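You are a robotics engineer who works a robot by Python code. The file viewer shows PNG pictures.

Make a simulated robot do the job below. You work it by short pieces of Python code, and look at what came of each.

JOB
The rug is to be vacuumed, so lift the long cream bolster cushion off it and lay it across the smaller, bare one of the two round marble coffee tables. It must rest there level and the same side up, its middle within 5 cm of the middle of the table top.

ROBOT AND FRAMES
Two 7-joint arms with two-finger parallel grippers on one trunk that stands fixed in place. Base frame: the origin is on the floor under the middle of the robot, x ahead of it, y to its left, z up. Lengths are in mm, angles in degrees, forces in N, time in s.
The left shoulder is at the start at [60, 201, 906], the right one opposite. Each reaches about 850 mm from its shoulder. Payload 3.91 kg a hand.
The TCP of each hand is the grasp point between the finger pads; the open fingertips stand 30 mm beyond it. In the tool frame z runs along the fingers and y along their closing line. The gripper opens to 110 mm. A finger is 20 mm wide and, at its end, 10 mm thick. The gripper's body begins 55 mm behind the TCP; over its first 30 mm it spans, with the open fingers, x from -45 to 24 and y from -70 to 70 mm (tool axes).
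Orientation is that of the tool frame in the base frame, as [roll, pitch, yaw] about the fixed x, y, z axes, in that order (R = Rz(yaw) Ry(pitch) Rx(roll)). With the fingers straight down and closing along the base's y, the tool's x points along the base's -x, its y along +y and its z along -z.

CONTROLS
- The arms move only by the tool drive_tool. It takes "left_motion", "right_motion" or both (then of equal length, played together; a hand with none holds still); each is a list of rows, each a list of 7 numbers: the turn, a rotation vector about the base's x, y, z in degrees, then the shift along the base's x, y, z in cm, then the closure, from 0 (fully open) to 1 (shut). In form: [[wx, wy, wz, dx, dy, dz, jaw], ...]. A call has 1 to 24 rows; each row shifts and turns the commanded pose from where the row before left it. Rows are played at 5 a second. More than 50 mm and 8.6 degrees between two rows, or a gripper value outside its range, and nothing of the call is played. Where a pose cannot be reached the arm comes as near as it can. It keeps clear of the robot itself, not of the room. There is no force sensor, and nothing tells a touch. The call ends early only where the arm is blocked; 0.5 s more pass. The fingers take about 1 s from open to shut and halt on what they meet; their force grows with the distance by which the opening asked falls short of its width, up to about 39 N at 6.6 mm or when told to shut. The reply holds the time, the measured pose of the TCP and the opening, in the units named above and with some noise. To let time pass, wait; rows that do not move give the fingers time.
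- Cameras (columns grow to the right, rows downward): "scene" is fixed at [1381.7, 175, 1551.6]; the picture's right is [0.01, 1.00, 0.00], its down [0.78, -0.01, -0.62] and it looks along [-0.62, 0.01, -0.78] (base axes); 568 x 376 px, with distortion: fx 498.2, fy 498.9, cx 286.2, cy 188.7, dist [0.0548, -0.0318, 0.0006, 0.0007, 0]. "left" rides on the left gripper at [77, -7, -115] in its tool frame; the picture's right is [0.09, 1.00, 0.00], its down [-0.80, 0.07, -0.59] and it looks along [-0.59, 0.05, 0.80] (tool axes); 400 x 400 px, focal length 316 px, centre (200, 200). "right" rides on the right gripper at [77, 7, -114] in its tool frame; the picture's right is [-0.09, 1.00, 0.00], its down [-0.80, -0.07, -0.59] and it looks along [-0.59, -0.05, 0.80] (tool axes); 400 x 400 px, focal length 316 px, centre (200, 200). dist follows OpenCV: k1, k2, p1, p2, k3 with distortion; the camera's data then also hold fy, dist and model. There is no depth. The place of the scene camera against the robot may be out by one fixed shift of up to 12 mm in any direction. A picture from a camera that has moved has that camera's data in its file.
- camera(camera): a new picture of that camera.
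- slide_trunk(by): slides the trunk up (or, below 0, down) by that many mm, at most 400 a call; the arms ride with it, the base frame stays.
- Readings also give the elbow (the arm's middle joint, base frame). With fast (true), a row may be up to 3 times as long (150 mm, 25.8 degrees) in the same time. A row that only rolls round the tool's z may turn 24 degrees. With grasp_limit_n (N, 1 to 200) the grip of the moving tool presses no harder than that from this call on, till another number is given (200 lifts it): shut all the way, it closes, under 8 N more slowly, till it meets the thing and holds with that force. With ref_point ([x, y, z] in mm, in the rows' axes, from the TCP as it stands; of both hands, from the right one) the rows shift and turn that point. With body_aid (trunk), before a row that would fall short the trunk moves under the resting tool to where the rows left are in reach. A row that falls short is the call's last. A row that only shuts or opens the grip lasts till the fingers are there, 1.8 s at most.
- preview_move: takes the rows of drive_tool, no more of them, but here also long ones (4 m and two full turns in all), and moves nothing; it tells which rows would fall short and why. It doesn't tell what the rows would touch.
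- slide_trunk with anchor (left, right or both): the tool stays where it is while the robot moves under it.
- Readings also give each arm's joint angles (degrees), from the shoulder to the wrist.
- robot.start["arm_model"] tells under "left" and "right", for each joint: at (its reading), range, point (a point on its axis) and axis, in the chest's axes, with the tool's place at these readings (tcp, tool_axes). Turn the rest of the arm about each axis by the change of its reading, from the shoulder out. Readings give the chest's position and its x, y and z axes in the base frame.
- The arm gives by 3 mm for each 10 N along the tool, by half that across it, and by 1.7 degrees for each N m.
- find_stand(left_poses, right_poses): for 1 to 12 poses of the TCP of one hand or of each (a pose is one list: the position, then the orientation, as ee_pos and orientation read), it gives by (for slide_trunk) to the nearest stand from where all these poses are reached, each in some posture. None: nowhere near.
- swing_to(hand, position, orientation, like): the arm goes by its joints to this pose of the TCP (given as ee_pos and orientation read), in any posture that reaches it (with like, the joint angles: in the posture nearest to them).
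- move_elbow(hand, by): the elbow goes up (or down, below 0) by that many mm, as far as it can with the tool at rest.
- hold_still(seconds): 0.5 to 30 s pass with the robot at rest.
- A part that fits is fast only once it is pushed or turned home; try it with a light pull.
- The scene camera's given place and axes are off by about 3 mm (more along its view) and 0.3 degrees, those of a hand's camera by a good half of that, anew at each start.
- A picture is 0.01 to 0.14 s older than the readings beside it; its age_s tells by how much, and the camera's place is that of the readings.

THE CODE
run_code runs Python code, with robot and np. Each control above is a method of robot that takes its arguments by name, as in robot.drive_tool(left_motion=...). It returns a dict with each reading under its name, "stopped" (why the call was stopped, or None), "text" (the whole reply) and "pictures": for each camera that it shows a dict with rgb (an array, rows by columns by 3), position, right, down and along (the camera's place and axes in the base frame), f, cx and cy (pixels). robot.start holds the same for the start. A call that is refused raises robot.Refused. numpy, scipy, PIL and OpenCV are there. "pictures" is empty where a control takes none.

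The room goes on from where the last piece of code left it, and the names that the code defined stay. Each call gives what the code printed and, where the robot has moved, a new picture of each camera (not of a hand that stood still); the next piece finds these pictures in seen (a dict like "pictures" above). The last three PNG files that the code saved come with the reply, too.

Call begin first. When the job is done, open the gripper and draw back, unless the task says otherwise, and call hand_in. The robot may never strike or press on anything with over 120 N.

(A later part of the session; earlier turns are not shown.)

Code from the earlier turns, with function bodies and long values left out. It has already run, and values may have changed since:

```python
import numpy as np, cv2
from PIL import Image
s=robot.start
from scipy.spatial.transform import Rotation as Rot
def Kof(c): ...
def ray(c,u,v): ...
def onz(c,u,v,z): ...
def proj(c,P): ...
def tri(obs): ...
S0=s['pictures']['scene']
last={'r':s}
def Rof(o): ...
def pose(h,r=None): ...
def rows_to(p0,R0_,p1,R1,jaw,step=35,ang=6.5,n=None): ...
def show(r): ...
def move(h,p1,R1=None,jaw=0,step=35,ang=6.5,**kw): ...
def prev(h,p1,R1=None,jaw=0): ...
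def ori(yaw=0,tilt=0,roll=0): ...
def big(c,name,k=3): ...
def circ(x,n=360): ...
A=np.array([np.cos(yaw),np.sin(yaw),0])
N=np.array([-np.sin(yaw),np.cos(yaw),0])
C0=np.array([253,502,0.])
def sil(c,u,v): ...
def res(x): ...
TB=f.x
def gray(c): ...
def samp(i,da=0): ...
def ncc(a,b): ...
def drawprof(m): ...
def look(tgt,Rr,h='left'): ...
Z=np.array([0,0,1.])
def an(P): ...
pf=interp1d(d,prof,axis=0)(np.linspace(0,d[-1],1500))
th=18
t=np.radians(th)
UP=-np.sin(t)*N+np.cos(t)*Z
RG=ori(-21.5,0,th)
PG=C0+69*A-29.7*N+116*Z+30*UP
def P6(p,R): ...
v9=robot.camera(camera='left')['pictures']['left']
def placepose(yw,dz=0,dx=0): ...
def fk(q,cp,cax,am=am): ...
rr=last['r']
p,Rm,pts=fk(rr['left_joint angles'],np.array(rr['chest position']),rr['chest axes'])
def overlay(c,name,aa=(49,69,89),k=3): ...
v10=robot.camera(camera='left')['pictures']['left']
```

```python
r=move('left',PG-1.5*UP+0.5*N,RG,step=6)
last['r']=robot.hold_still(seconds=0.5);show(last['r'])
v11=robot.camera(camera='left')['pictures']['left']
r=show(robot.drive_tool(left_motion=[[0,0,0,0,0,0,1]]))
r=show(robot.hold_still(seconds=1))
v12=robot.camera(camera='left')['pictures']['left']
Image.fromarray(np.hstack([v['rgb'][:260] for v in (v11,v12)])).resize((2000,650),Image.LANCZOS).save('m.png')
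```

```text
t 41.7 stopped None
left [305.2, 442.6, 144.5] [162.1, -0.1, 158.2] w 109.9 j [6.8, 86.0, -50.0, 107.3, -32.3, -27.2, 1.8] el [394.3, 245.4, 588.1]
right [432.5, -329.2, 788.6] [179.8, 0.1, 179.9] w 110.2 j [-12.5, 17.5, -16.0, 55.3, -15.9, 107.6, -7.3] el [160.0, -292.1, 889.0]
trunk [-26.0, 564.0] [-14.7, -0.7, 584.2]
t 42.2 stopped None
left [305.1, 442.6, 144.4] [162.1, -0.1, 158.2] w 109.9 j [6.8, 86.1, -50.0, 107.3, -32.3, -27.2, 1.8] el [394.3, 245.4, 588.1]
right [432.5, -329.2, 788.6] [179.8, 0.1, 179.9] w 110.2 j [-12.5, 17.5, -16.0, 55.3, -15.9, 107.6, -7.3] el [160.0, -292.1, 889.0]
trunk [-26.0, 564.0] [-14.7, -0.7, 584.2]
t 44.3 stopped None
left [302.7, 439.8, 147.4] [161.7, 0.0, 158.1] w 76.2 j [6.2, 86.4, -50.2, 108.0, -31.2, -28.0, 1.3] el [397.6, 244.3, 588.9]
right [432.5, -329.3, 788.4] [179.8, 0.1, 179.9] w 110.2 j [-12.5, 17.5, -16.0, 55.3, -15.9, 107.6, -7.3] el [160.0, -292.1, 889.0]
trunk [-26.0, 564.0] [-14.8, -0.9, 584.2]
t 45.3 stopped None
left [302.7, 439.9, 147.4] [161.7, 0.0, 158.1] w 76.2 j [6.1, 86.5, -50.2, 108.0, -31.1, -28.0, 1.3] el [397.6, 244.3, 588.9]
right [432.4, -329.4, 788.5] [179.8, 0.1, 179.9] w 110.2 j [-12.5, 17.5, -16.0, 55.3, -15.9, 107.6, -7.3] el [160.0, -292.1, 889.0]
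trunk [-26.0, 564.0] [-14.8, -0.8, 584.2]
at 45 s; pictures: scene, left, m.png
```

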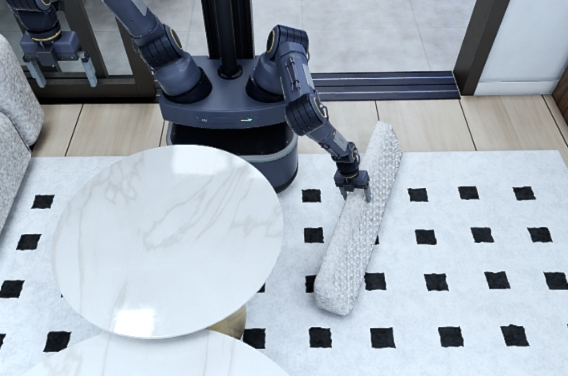

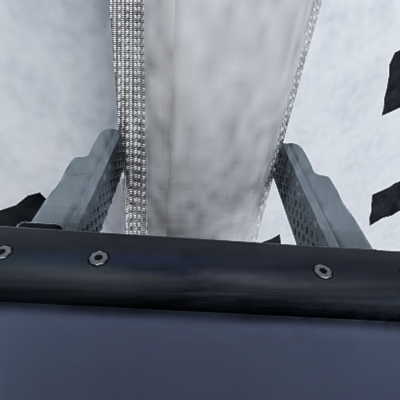

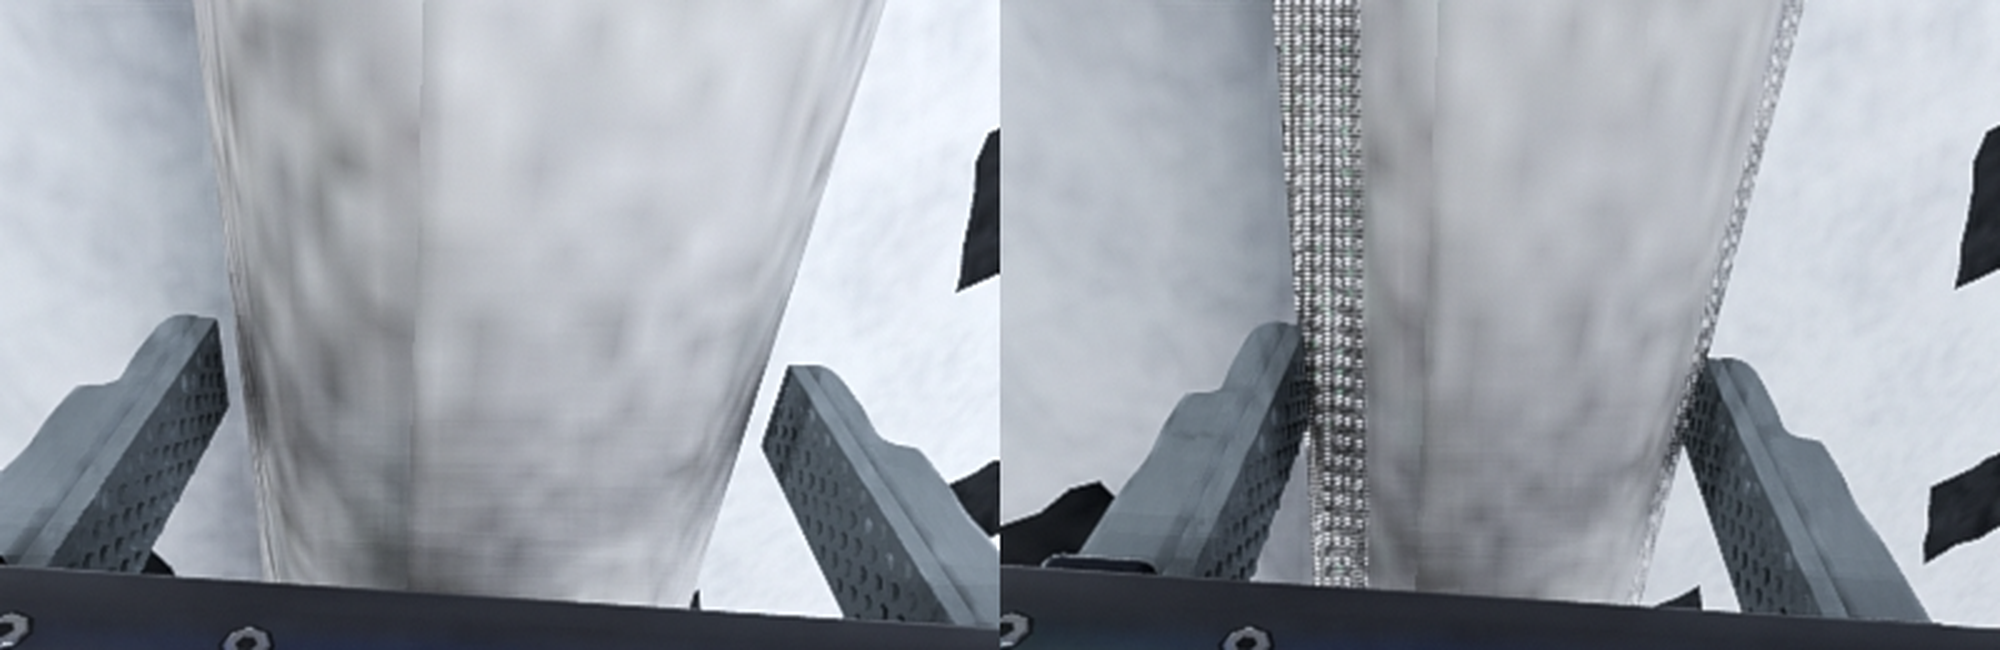

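```python
def sc_crop(c,box,k=4):
    x0,y0,x1,y1=box
    return np.array(Image.fromarray(c['rgb'][y0:y1,x0:x1]).resize(((x1-x0)*k,(y1-y0)*k),Image.LANCZOS))
Sg=robot.camera(camera='scene')['pictures']['scene']
r=show(robot.drive_tool(left_motion=[[0,0,0,0,0,0.5,1]]*8))
r=show(robot.hold_still(seconds=1.5))
Sh=robot.camera(camera='scene')['pictures']['scene'];v13=robot.camera(camera='left')['pictures']['left']
Image.fromarray(np.hstack([sc_crop(c,(290,90,430,340)) for c in (S0,Sg,Sh)])).save('sc.png')
Image.fromarray(np.hstack([v['rgb'][:260] for v in (v12,v13)])).resize((2000,650),Image.LANCZOS).save('m.png')
```

```text
t 47.4 stopped None
left [303.5, 440.7, 183.7] [162.2, 0.4, 158.1] w 76.2 j [4.8, 79.0, -50.8, 112.8, -35.7, -26.6, 1.0] el [393.5, 251.0, 634.1]
right [432.6, -328.8, 788.8] [179.9, 0.0, 179.9] w 110.2 j [-12.6, 17.5, -16.0, 55.3, -16.0, 107.6, -7.3] el [160.0, -292.1, 889.0]
trunk [-26.0, 564.0] [-14.6, -0.5, 584.1]
t 48.9 stopped None
left [303.9, 440.4, 183.7] [162.2, 0.4, 158.1] w 76.2 j [4.7, 79.0, -50.8, 112.8, -35.6, -26.7, 1.0] el [394.6, 249.6, 632.4]
right [432.6, -328.8, 788.7] [179.9, 0.1, 179.9] w 110.2 j [-12.6, 17.5, -16.0, 55.3, -16.0, 107.6, -7.3] el [160.0, -292.1, 889.0]
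trunk [-26.0, 564.0] [-14.6, -0.4, 584.1]
at 49 s; pictures: scene, left, sc.png, m.png
```

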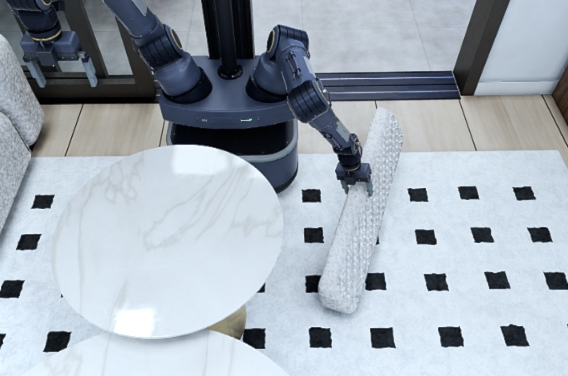

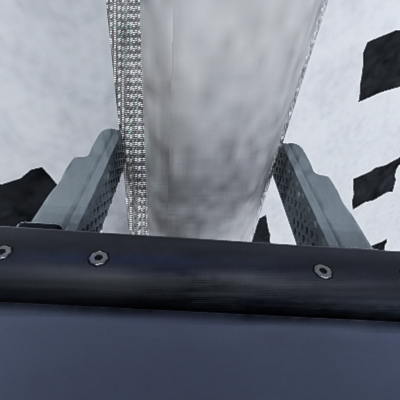

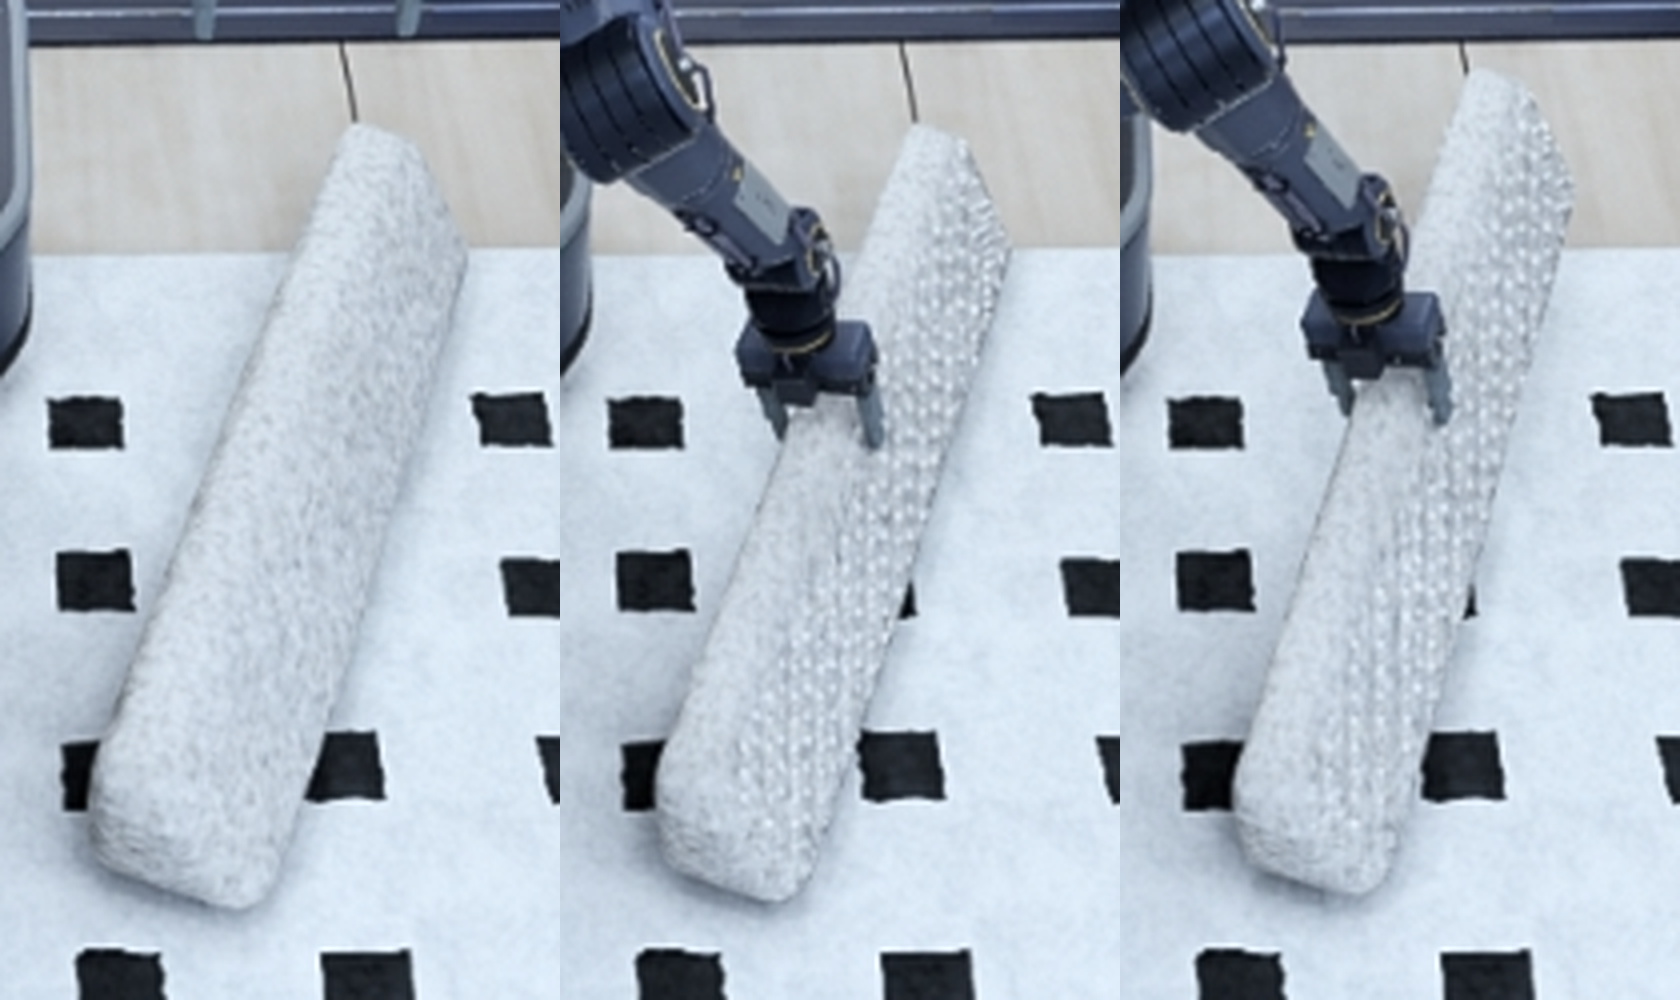

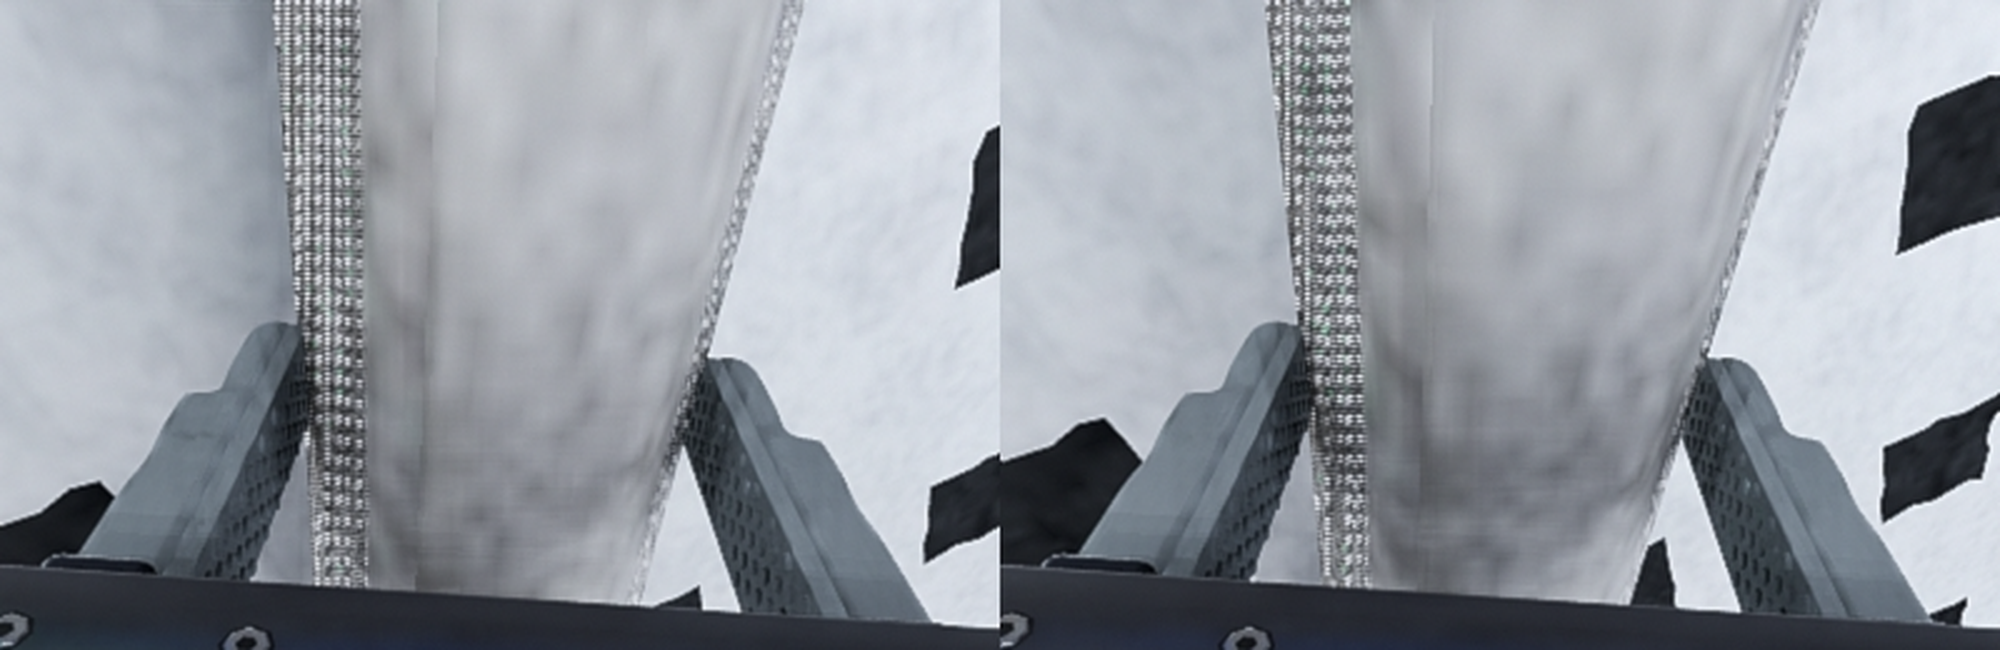

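```python
r=show(robot.drive_tool(left_motion=[[0,0,0,0,0,0.5,1]]*6))
r=show(robot.hold_still(seconds=1.5))
Si=robot.camera(camera='scene')['pictures']['scene'];v14=robot.camera(camera='left')['pictures']['left']
def model_pts(p_tcp,pitch,yawd=-21.5,ag=70,ends=(-322,460)):
    # bolster outline for TCP at p_tcp, pitched about the line through the fingertips
    piv0=PG-30*UP+(ag-69)*A
    E=np.cos(t)*N+np.sin(t)*Z
    Rp=Rot.from_rotvec(E*np.radians(pitch));Ry=Rot.from_euler('z',yawd+21.5,degrees=True)
    P=np.vstack([C0+a*A+pf[::40,0:1]*N+pf[::40,1:2]*Z for a in ends])
    return Ry.apply(Rp.apply(P-piv0)-30*UP)+p_tcp
def ov_sc(c,P,box,k=4):
    im=sc_crop(c,box,k).copy()
    for u,v in proj(c,P): cv2.circle(im,(int((u-box[0]+.5)*k),int((v-box[1]+.5)*k)),1,(255,0,0),-1)
    return im
box=(290,70,430,340)
Image.fromarray(np.hstack([ov_sc(Sg,model_pts(PG,0),box),ov_sc(Sh,model_pts(PG+38*Z,5),box),ov_sc(Si,model_pts(PG+68*Z,5),box)])).save('sc.png')
Image.fromarray(np.hstack([v['rgb'][:260] for v in (v13,v14)])).resize((2000,650),Image.LANCZOS).save('m.png')
```

```text
t 50.5 stopped None
left [303.1, 440.3, 214.8] [162.2, 0.4, 158.1] w 76.1 j [3.0, 73.6, -51.9, 116.3, -39.2, -25.3, 1.4] el [383.9, 250.4, 666.8]
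right [432.6, -328.9, 788.8] [179.9, 0.0, 179.9] w 110.2 j [-12.1, 17.4, -15.3, 55.4, -16.2, 107.6, -7.2] el [159.7, -293.0, 892.1]
trunk [-26.0, 564.0] [-14.6, -0.4, 584.7]
t 52.0 stopped None
left [303.7, 441.4, 213.5] [162.2, 0.4, 158.1] w 76.1 j [3.1, 73.6, -51.8, 116.1, -39.3, -25.1, 1.4] el [387.4, 252.4, 664.7]
right [432.6, -328.8, 788.7] [179.9, 0.1, 179.9] w 110.2 j [-12.1, 17.4, -15.3, 55.5, -16.2, 107.5, -7.2] el [159.7, -293.0, 892.1]
trunk [-26.0, 564.0] [-14.6, -0.4, 584.8]
at 52 s; pictures: scene, left, sc.png, m.png
```

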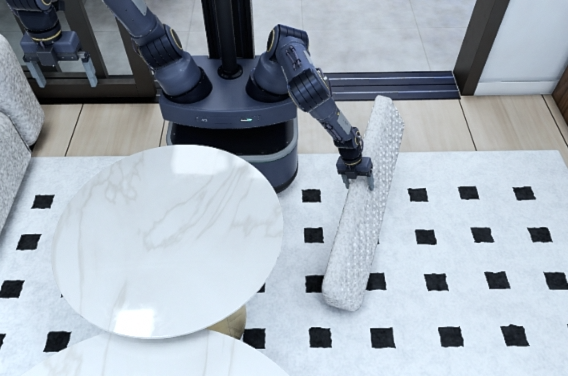

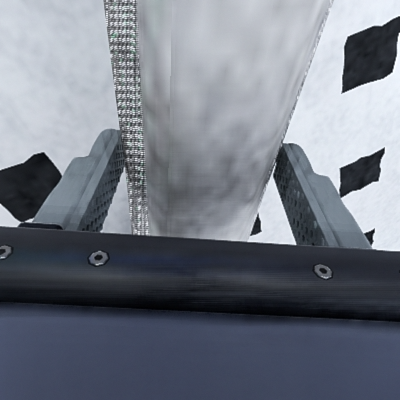

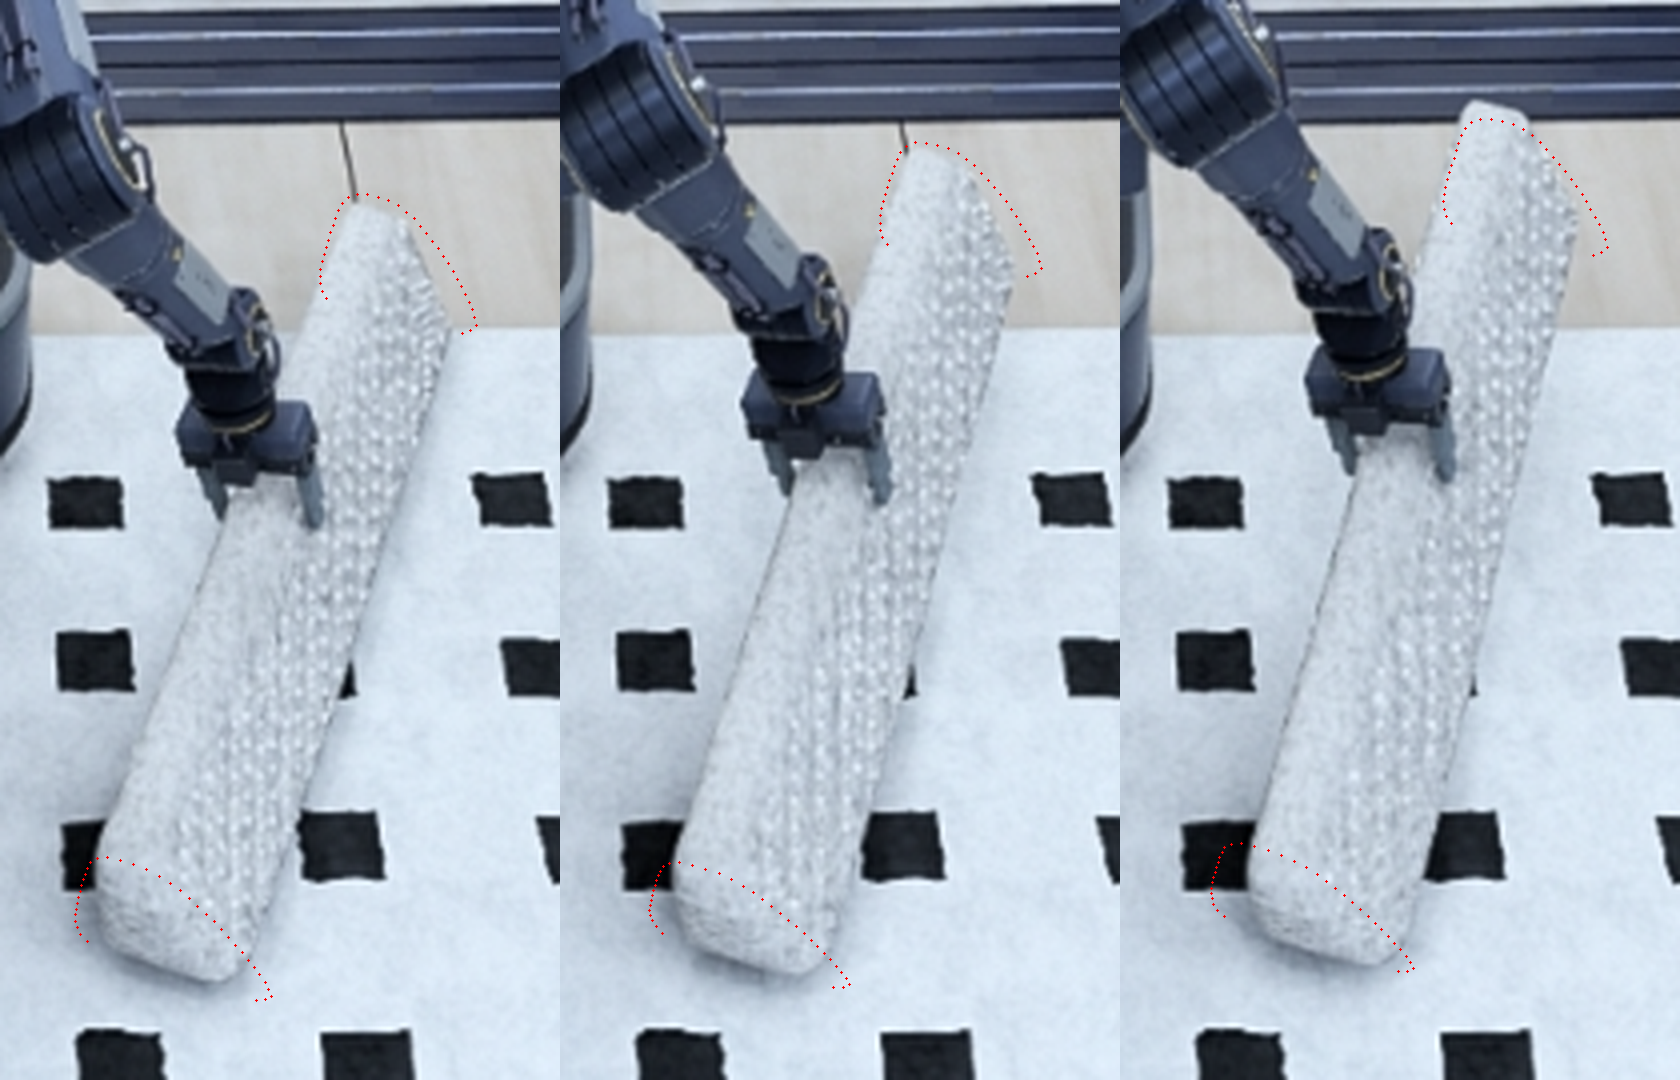

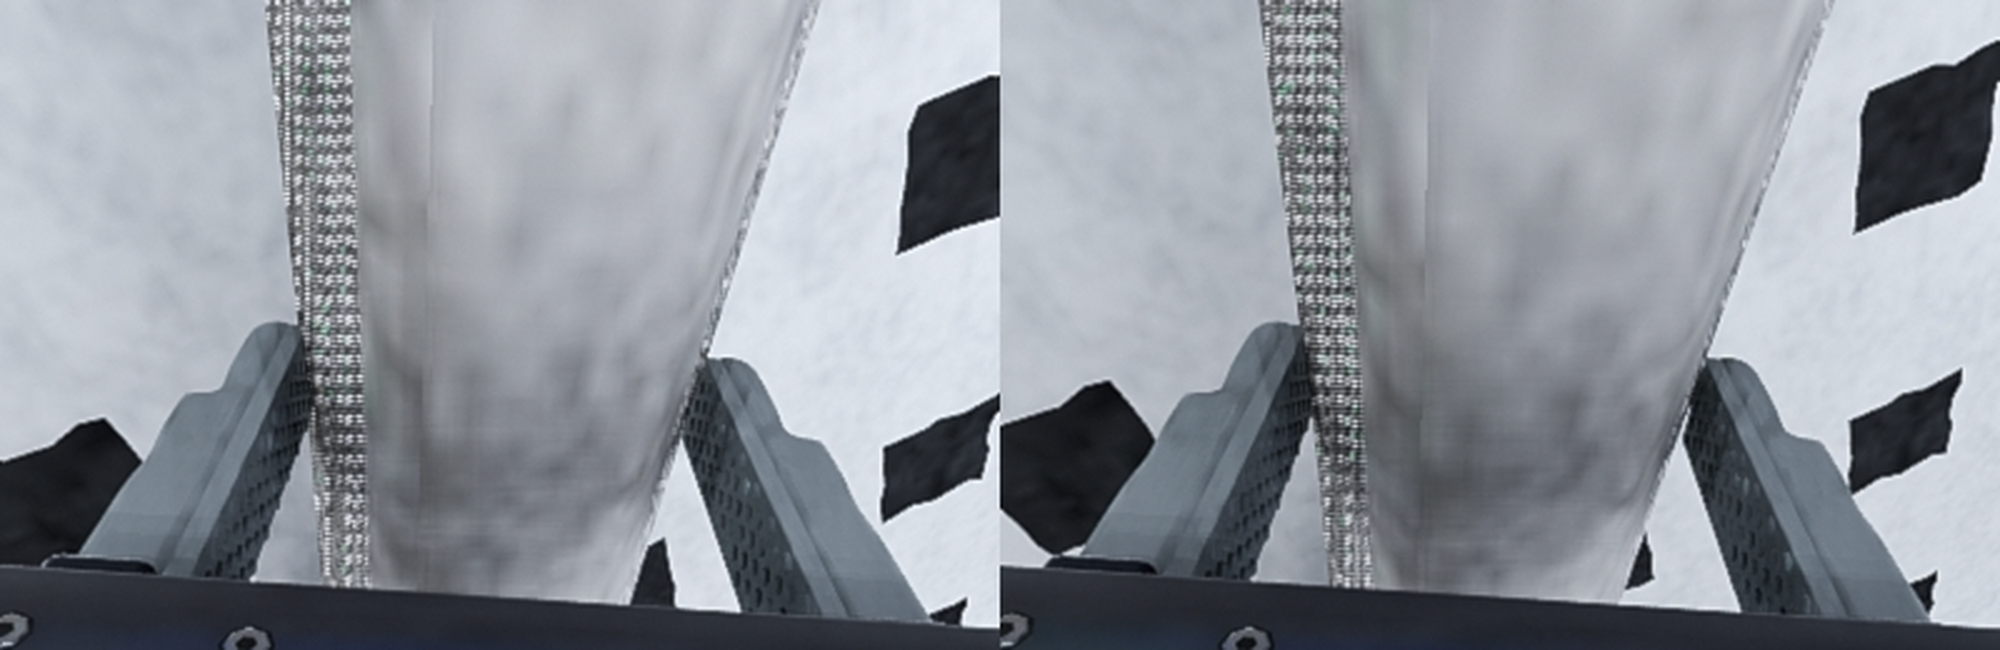

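```python
r=show(robot.drive_tool(left_motion=[[0,0,0,0,0,-0.5,1]]*14))
r=show(robot.hold_still(seconds=0.5))
r=show(robot.drive_tool(left_motion=[[0,0,0,0,0,0,j] for j in (0.3,0.25,0.2,0.15,0.1,0.05,0,0)]))
r=show(robot.hold_still(seconds=1))
r=move('left',PG+20*UP,RG,step=8)
r=show(robot.hold_still(seconds=1))
Sj=robot.camera(camera='scene')['pictures']['scene'];v15=robot.camera(camera='left')['pictures']['left']
Image.fromarray(np.hstack([ov_sc(S0,model_pts(PG,0),box),ov_sc(Sj,model_pts(PG,0),box)])).save('sc.png')
overlay(v15,'o2.png',aa=(69,))
```

```text
t 55.2 stopped None
left [305.2, 440.2, 145.8] [161.8, 0.2, 158.3] w 75.6 j [6.5, 86.1, -49.9, 107.8, -31.2, -27.6, 1.2] el [394.5, 244.5, 592.2]
right [432.4, -329.2, 788.6] [179.8, 0.1, 179.9] w 110.2 j [-12.2, 17.4, -15.5, 55.6, -16.1, 107.4, -7.2] el [159.7, -293.0, 892.1]
trunk [-26.0, 564.0] [-13.2, -0.1, 586.2]
t 55.7 stopped None
left [305.2, 440.2, 145.8] [161.8, 0.2, 158.3] w 75.6 j [6.5, 86.1, -49.9, 107.8, -31.3, -27.6, 1.2] el [394.5, 244.5, 592.2]
right [432.5, -329.1, 788.5] [179.8, 0.1, 179.9] w 110.2 j [-12.2, 17.4, -15.5, 55.6, -16.1, 107.4, -7.2] el [159.7, -293.0, 892.1]
trunk [-26.0, 564.0] [-13.2, -0.2, 586.1]
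t 58.2 stopped None
left [303.0, 440.6, 145.6] [161.8, 0.0, 158.2] w 109.8 j [6.8, 86.3, -50.0, 107.5, -31.2, -27.7, 1.0] el [396.3, 245.6, 587.4]
right [432.5, -329.2, 788.6] [179.8, 0.1, 179.9] w 110.2 j [-12.2, 17.4, -15.5, 55.6, -16.1, 107.4, -7.2] el [159.7, -293.0, 892.1]
trunk [-26.0, 564.0] [-13.2, -0.2, 586.1]
t 59.2 stopped None
left [303.5, 440.3, 145.3] [161.8, 0.0, 158.2] w 109.8 j [6.7, 86.4, -49.9, 107.4, -31.2, -27.6, 1.1] el [396.3, 245.6, 587.4]
right [432.5, -329.2, 788.6] [179.8, 0.1, 179.9] w 110.2 j [-12.2, 17.4, -15.5, 55.6, -16.1, 107.4, -7.2] el [159.7, -293.0, 892.1]
trunk [-26.0, 564.0] [-13.3, -0.2, 586.1]
t 60.2 stopped None
left [301.3, 434.4, 163.2] [161.8, 0.0, 158.2] w 109.8 j [4.8, 83.8, -50.3, 110.9, -31.5, -27.9, 0.6] el [396.1, 240.6, 606.4]
right [432.5, -329.2, 788.6] [179.8, 0.1, 179.9] w 110.2 j [-12.2, 17.4, -15.5, 55.6, -16.1, 107.4, -7.2] el [159.7, -293.0, 892.1]
trunk [-26.0, 564.0] [-13.3, -0.2, 586.1]
t 61.2 stopped None
left [300.8, 434.1, 162.8] [161.8, 0.0, 158.2] w 109.8 j [4.8, 83.9, -50.3, 111.0, -31.5, -28.0, 0.6] el [394.7, 239.0, 604.7]
right [432.5, -329.2, 788.6] [179.8, 0.1, 179.9] w 110.2 j [-12.2, 17.4, -15.5, 55.6, -16.1, 107.4, -7.2] el [159.7, -293.0, 892.1]
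trunk [-26.0, 564.0] [-13.3, -0.2, 586.1]
at 61 s; pictures: scene, left, sc.png, o2.png
```

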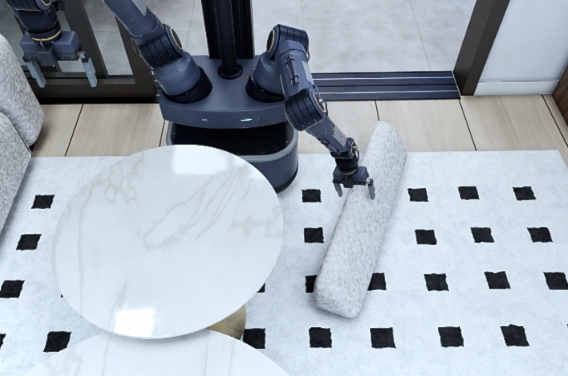

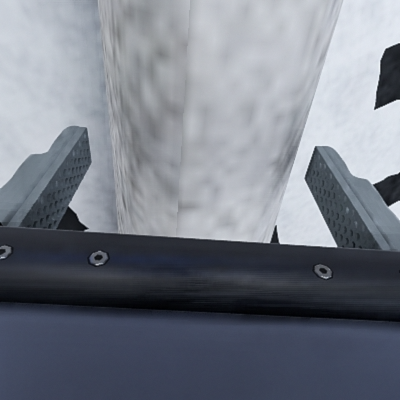

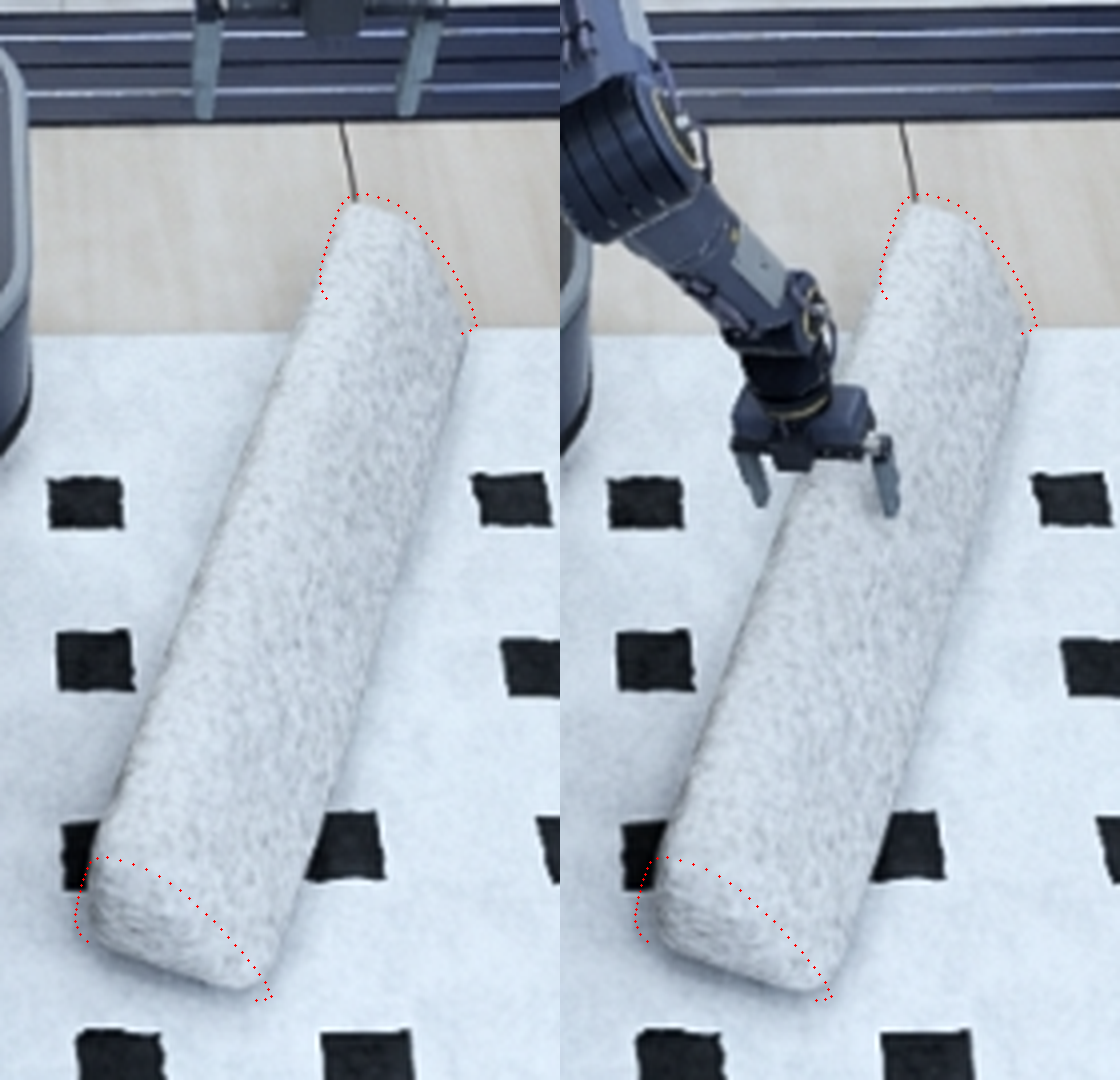

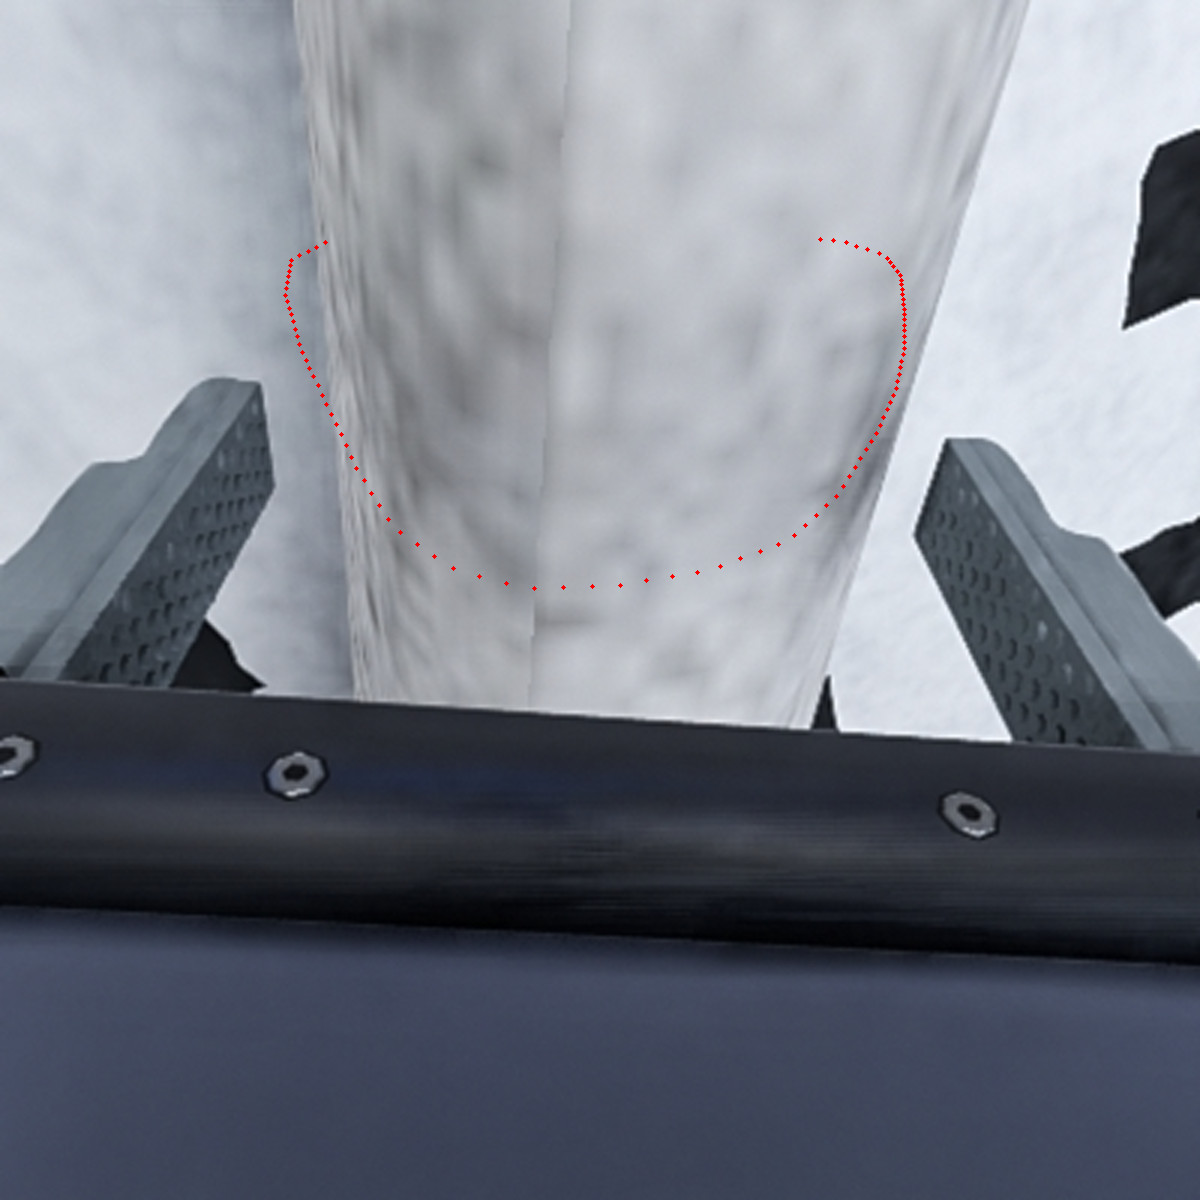

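```python
def grasp_test(da,dn=2,lift=8):
    g=PG+da*A+dn*N
    move('left',g+20*UP,RG,step=12)
    move('left',g-3*UP,RG,step=6)
    robot.hold_still(seconds=0.5)
    robot.drive_tool(left_motion=[[0,0,0,0,0,0,1]])
    show(robot.hold_still(seconds=0.7))
    a=robot.camera(camera='scene')['pictures']['scene'];b=robot.camera(camera='left')['pictures']['left']
    robot.drive_tool(left_motion=[[0,0,0,0,0,0.5,1]]*lift)
    show(robot.hold_still(seconds=2))
    c=robot.camera(camera='scene')['pictures']['scene'];d=robot.camera(camera='left')['pictures']['left']
    Image.fromarray(np.hstack([ov_sc(a,model_pts(g,0,ag=69+da),box),ov_sc(c,model_pts(g+lift*5*Z,0,ag=69+da),box)])).save('sc.png')
    Image.fromarray(np.hstack([v['rgb'][:260] for v in (b,d)])).resize((2000,650),Image.LANCZOS).save('m.png')
    return g,a,b,c,d
T2=grasp_test(40)
```

```text
t 63.1 stopped None
left [339.5, 421.4, 163.1] [162.4, -0.1, 158.8] w 109.8 j [3.6, 80.9, -46.3, 106.3, -33.7, -18.9, 3.2] el [392.8, 238.0, 625.3]
right [432.5, -329.2, 788.6] [179.8, 0.1, 179.9] w 110.2 j [-12.2, 17.4, -15.5, 55.6, -16.1, 107.4, -7.2] el [159.7, -293.0, 892.1]
trunk [-26.0, 564.0] [-13.2, -0.2, 586.1]
t 64.2 stopped None
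left [339.1, 430.2, 142.9] [162.0, 0.2, 158.5] w 109.8 j [5.0, 85.2, -47.4, 102.9, -33.8, -20.8, 5.1] el [395.6, 238.5, 598.4]
right [432.5, -329.2, 788.6] [179.8, 0.1, 179.9] w 110.2 j [-12.2, 17.4, -15.5, 55.5, -16.1, 107.4, -7.2] el [159.7, -293.0, 892.1]
trunk [-26.0, 564.0] [-13.2, -0.2, 586.0]
t 67.1 stopped None
left [338.0, 427.9, 143.2] [161.8, 0.1, 158.6] w 78.1 j [4.5, 85.4, -47.5, 103.4, -33.0, -21.0, 5.0] el [394.3, 235.2, 595.8]
right [432.5, -329.3, 788.5] [179.8, 0.1, 179.9] w 110.2 j [-12.2, 17.4, -15.5, 55.5, -16.1, 107.4, -7.2] el [159.7, -293.0, 892.1]
trunk [-26.0, 564.0] [-13.3, -0.4, 586.0]
t 71.0 stopped None
left [340.3, 430.1, 180.8] [162.2, 0.2, 158.6] w 77.4 j [3.3, 77.7, -47.4, 108.1, -37.2, -18.9, 4.3] el [390.2, 244.2, 640.4]
right [432.6, -328.9, 788.7] [179.9, 0.1, 179.9] w 110.2 j [-12.2, 17.4, -15.5, 55.6, -16.1, 107.4, -7.2] el [159.7, -293.0, 892.1]
trunk [-26.0, 564.0] [-13.1, -0.0, 586.0]
at 71 s; pictures: scene, left, sc.png, m.png
```

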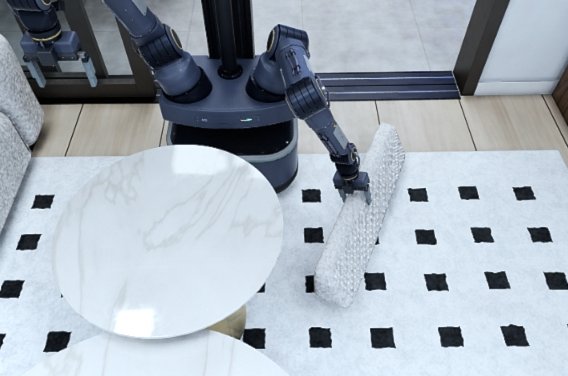

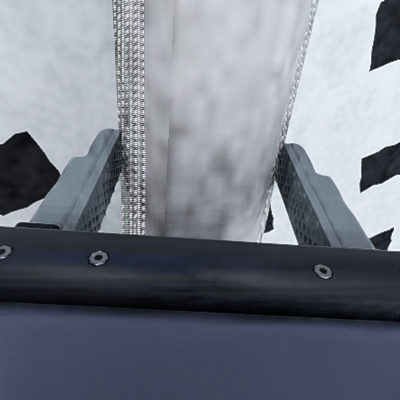

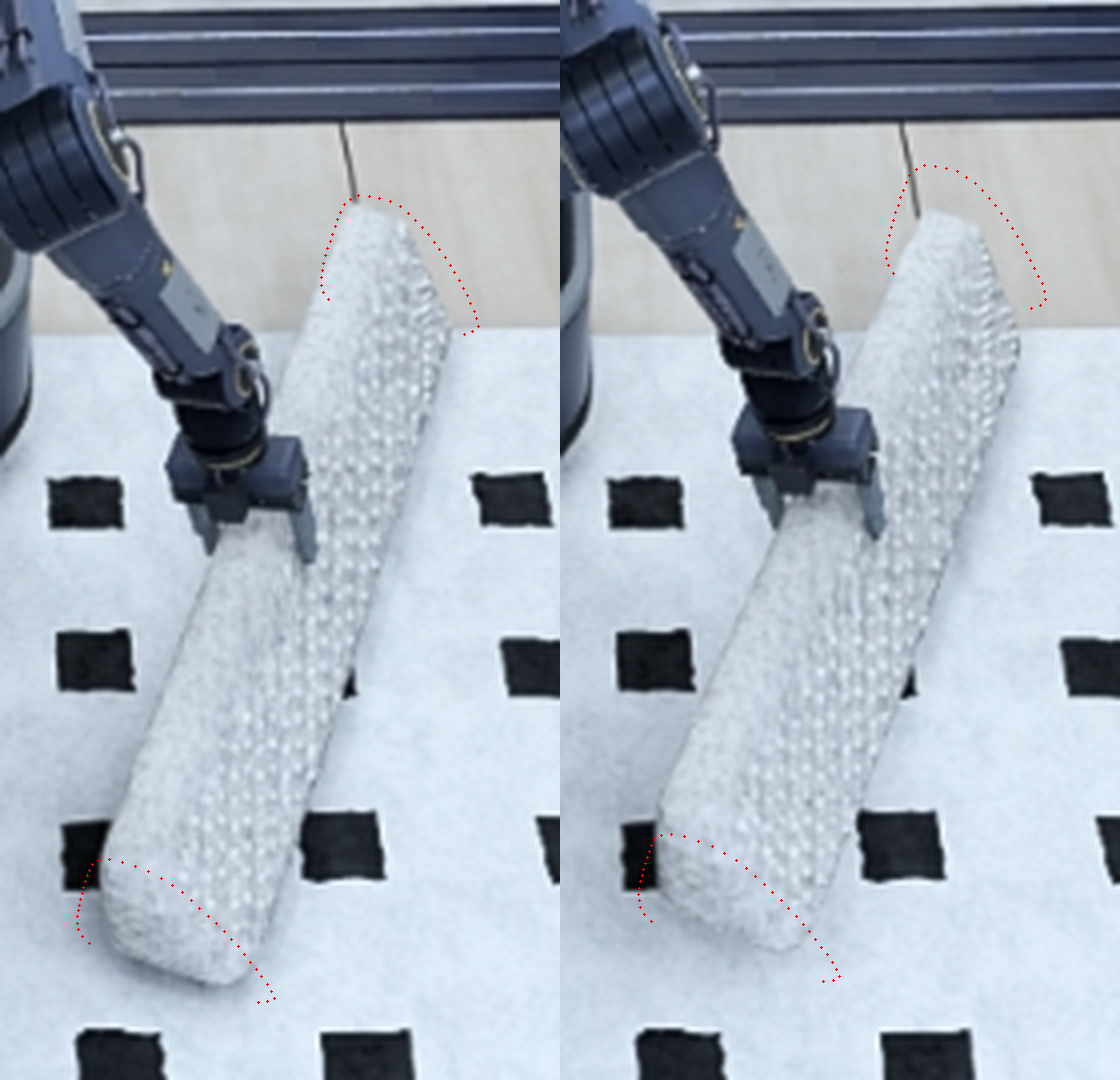

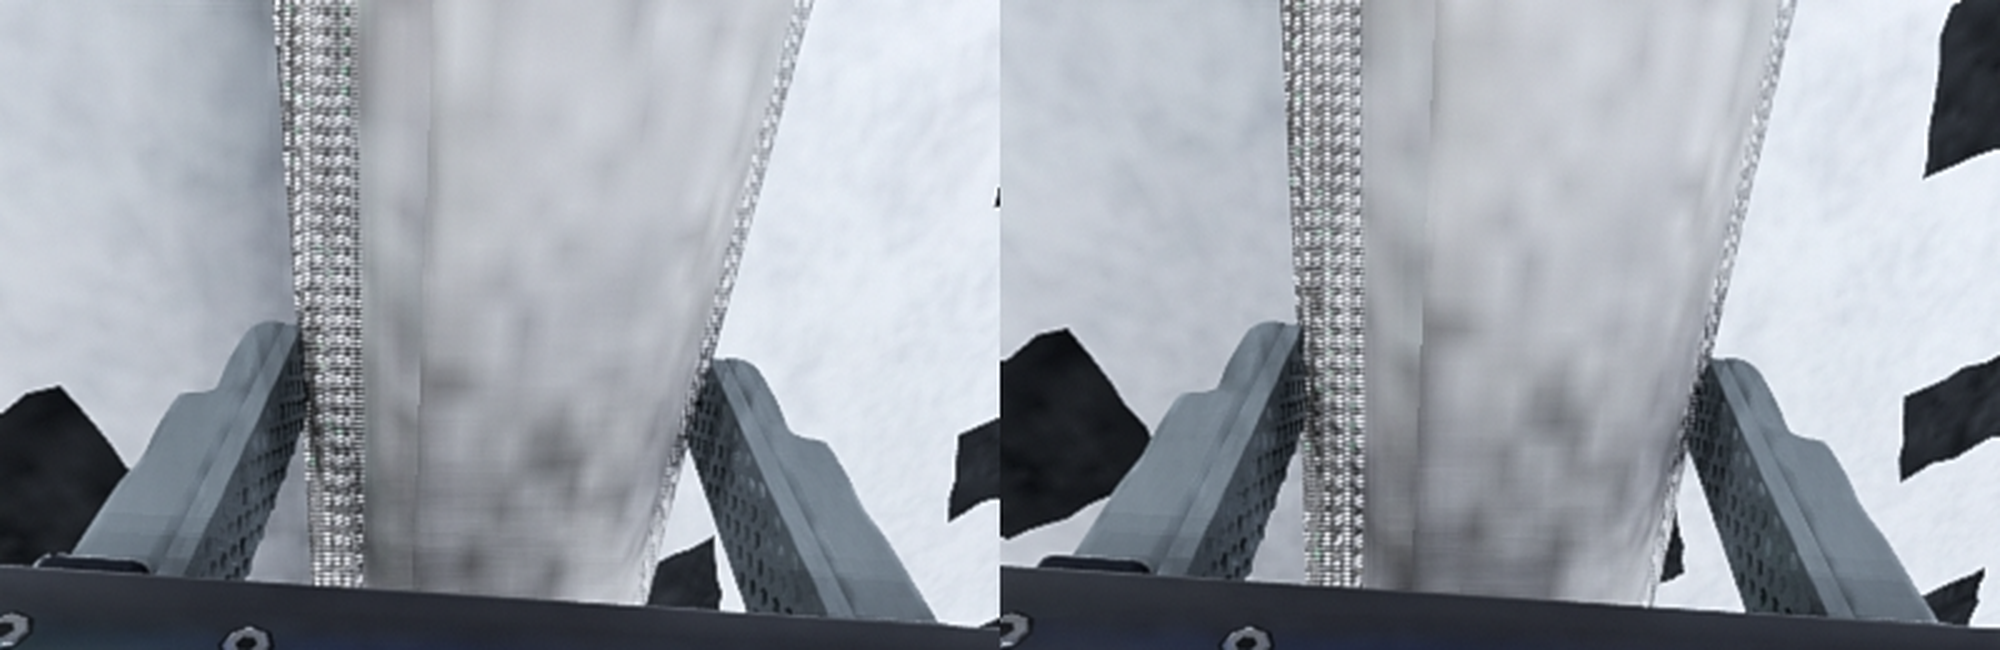

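```python
def setdown(n):
    robot.drive_tool(left_motion=[[0,0,0,0,0,-0.5,1]]*n)
    robot.hold_still(seconds=0.5)
    robot.drive_tool(left_motion=[[0,0,0,0,0,0,j] for j in (0.3,0.25,0.2,0.15,0.1,0.05,0,0)])
    last['r']=robot.hold_still(seconds=1)
    p,R=pose('left');move('left',p+22*UP,RG,step=8)
setdown(8)
T3=grasp_test(20)
print(an(pose('left')[0]))
```

```text
t 77.6 stopped None
left [338.0, 424.2, 162.4] [161.9, -0.1, 158.5] w 110.1 j [3.2, 81.9, -47.2, 106.4, -33.5, -20.0, 3.5] el [393.9, 233.3, 622.1]
right [432.5, -329.2, 788.6] [179.8, 0.1, 179.9] w 110.2 j [-12.2, 17.4, -15.5, 55.5, -16.1, 107.4, -7.2] el [159.7, -293.0, 892.1]
trunk [-26.0, 564.0] [-13.2, -0.2, 586.0]
t 78.4 stopped None
left [319.5, 429.5, 165.2] [162.0, -0.1, 158.4] w 110.1 j [3.8, 82.2, -48.8, 109.1, -32.8, -23.6, 2.1] el [394.8, 237.0, 617.7]
right [432.5, -329.2, 788.6] [179.8, 0.1, 179.9] w 110.2 j [-12.2, 17.4, -15.5, 55.5, -16.1, 107.4, -7.2] el [159.7, -293.0, 892.1]
trunk [-26.0, 564.0] [-13.2, -0.2, 586.0]
t 79.8 stopped None
left [321.9, 434.6, 144.4] [161.3, -0.1, 158.4] w 110.2 j [5.0, 86.5, -49.0, 105.4, -30.7, -24.3, 2.6] el [394.2, 233.9, 591.1]
right [432.4, -329.5, 788.2] [179.8, 0.1, 179.9] w 110.2 j [-12.3, 17.5, -15.7, 55.5, -16.0, 107.4, -7.3] el [159.7, -293.0, 892.1]
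trunk [-26.0, 564.0] [-13.4, -0.4, 585.7]
t 82.6 stopped None
left [322.3, 436.1, 143.9] [160.7, -0.4, 158.3] w 73.6 j [4.5, 86.7, -49.3, 105.4, -30.3, -23.9, 2.4] el [396.0, 232.2, 588.1]
right [432.4, -329.7, 788.4] [179.8, 0.1, 179.9] w 110.2 j [-12.3, 17.5, -15.7, 55.4, -16.0, 107.5, -7.3] el [159.7, -293.0, 892.1]
trunk [-26.0, 564.0] [-14.8, -0.6, 584.4]
t 86.7 stopped None
left [321.4, 435.4, 180.4] [162.2, 0.2, 158.8] w 73.8 j [4.2, 78.7, -48.7, 110.2, -35.2, -22.5, 2.2] el [393.6, 247.2, 637.1]
right [432.6, -328.9, 788.7] [179.9, 0.1, 179.9] w 110.2 j [-12.5, 17.4, -15.9, 55.6, -16.0, 107.4, -7.3] el [156.3, -291.9, 894.0]
trunk [-26.0, 564.0] [-14.5, 0.1, 584.7]
[ 88.  -36.9 180.4]
at 87 s; pictures: scene, left, sc.png, m.png
```

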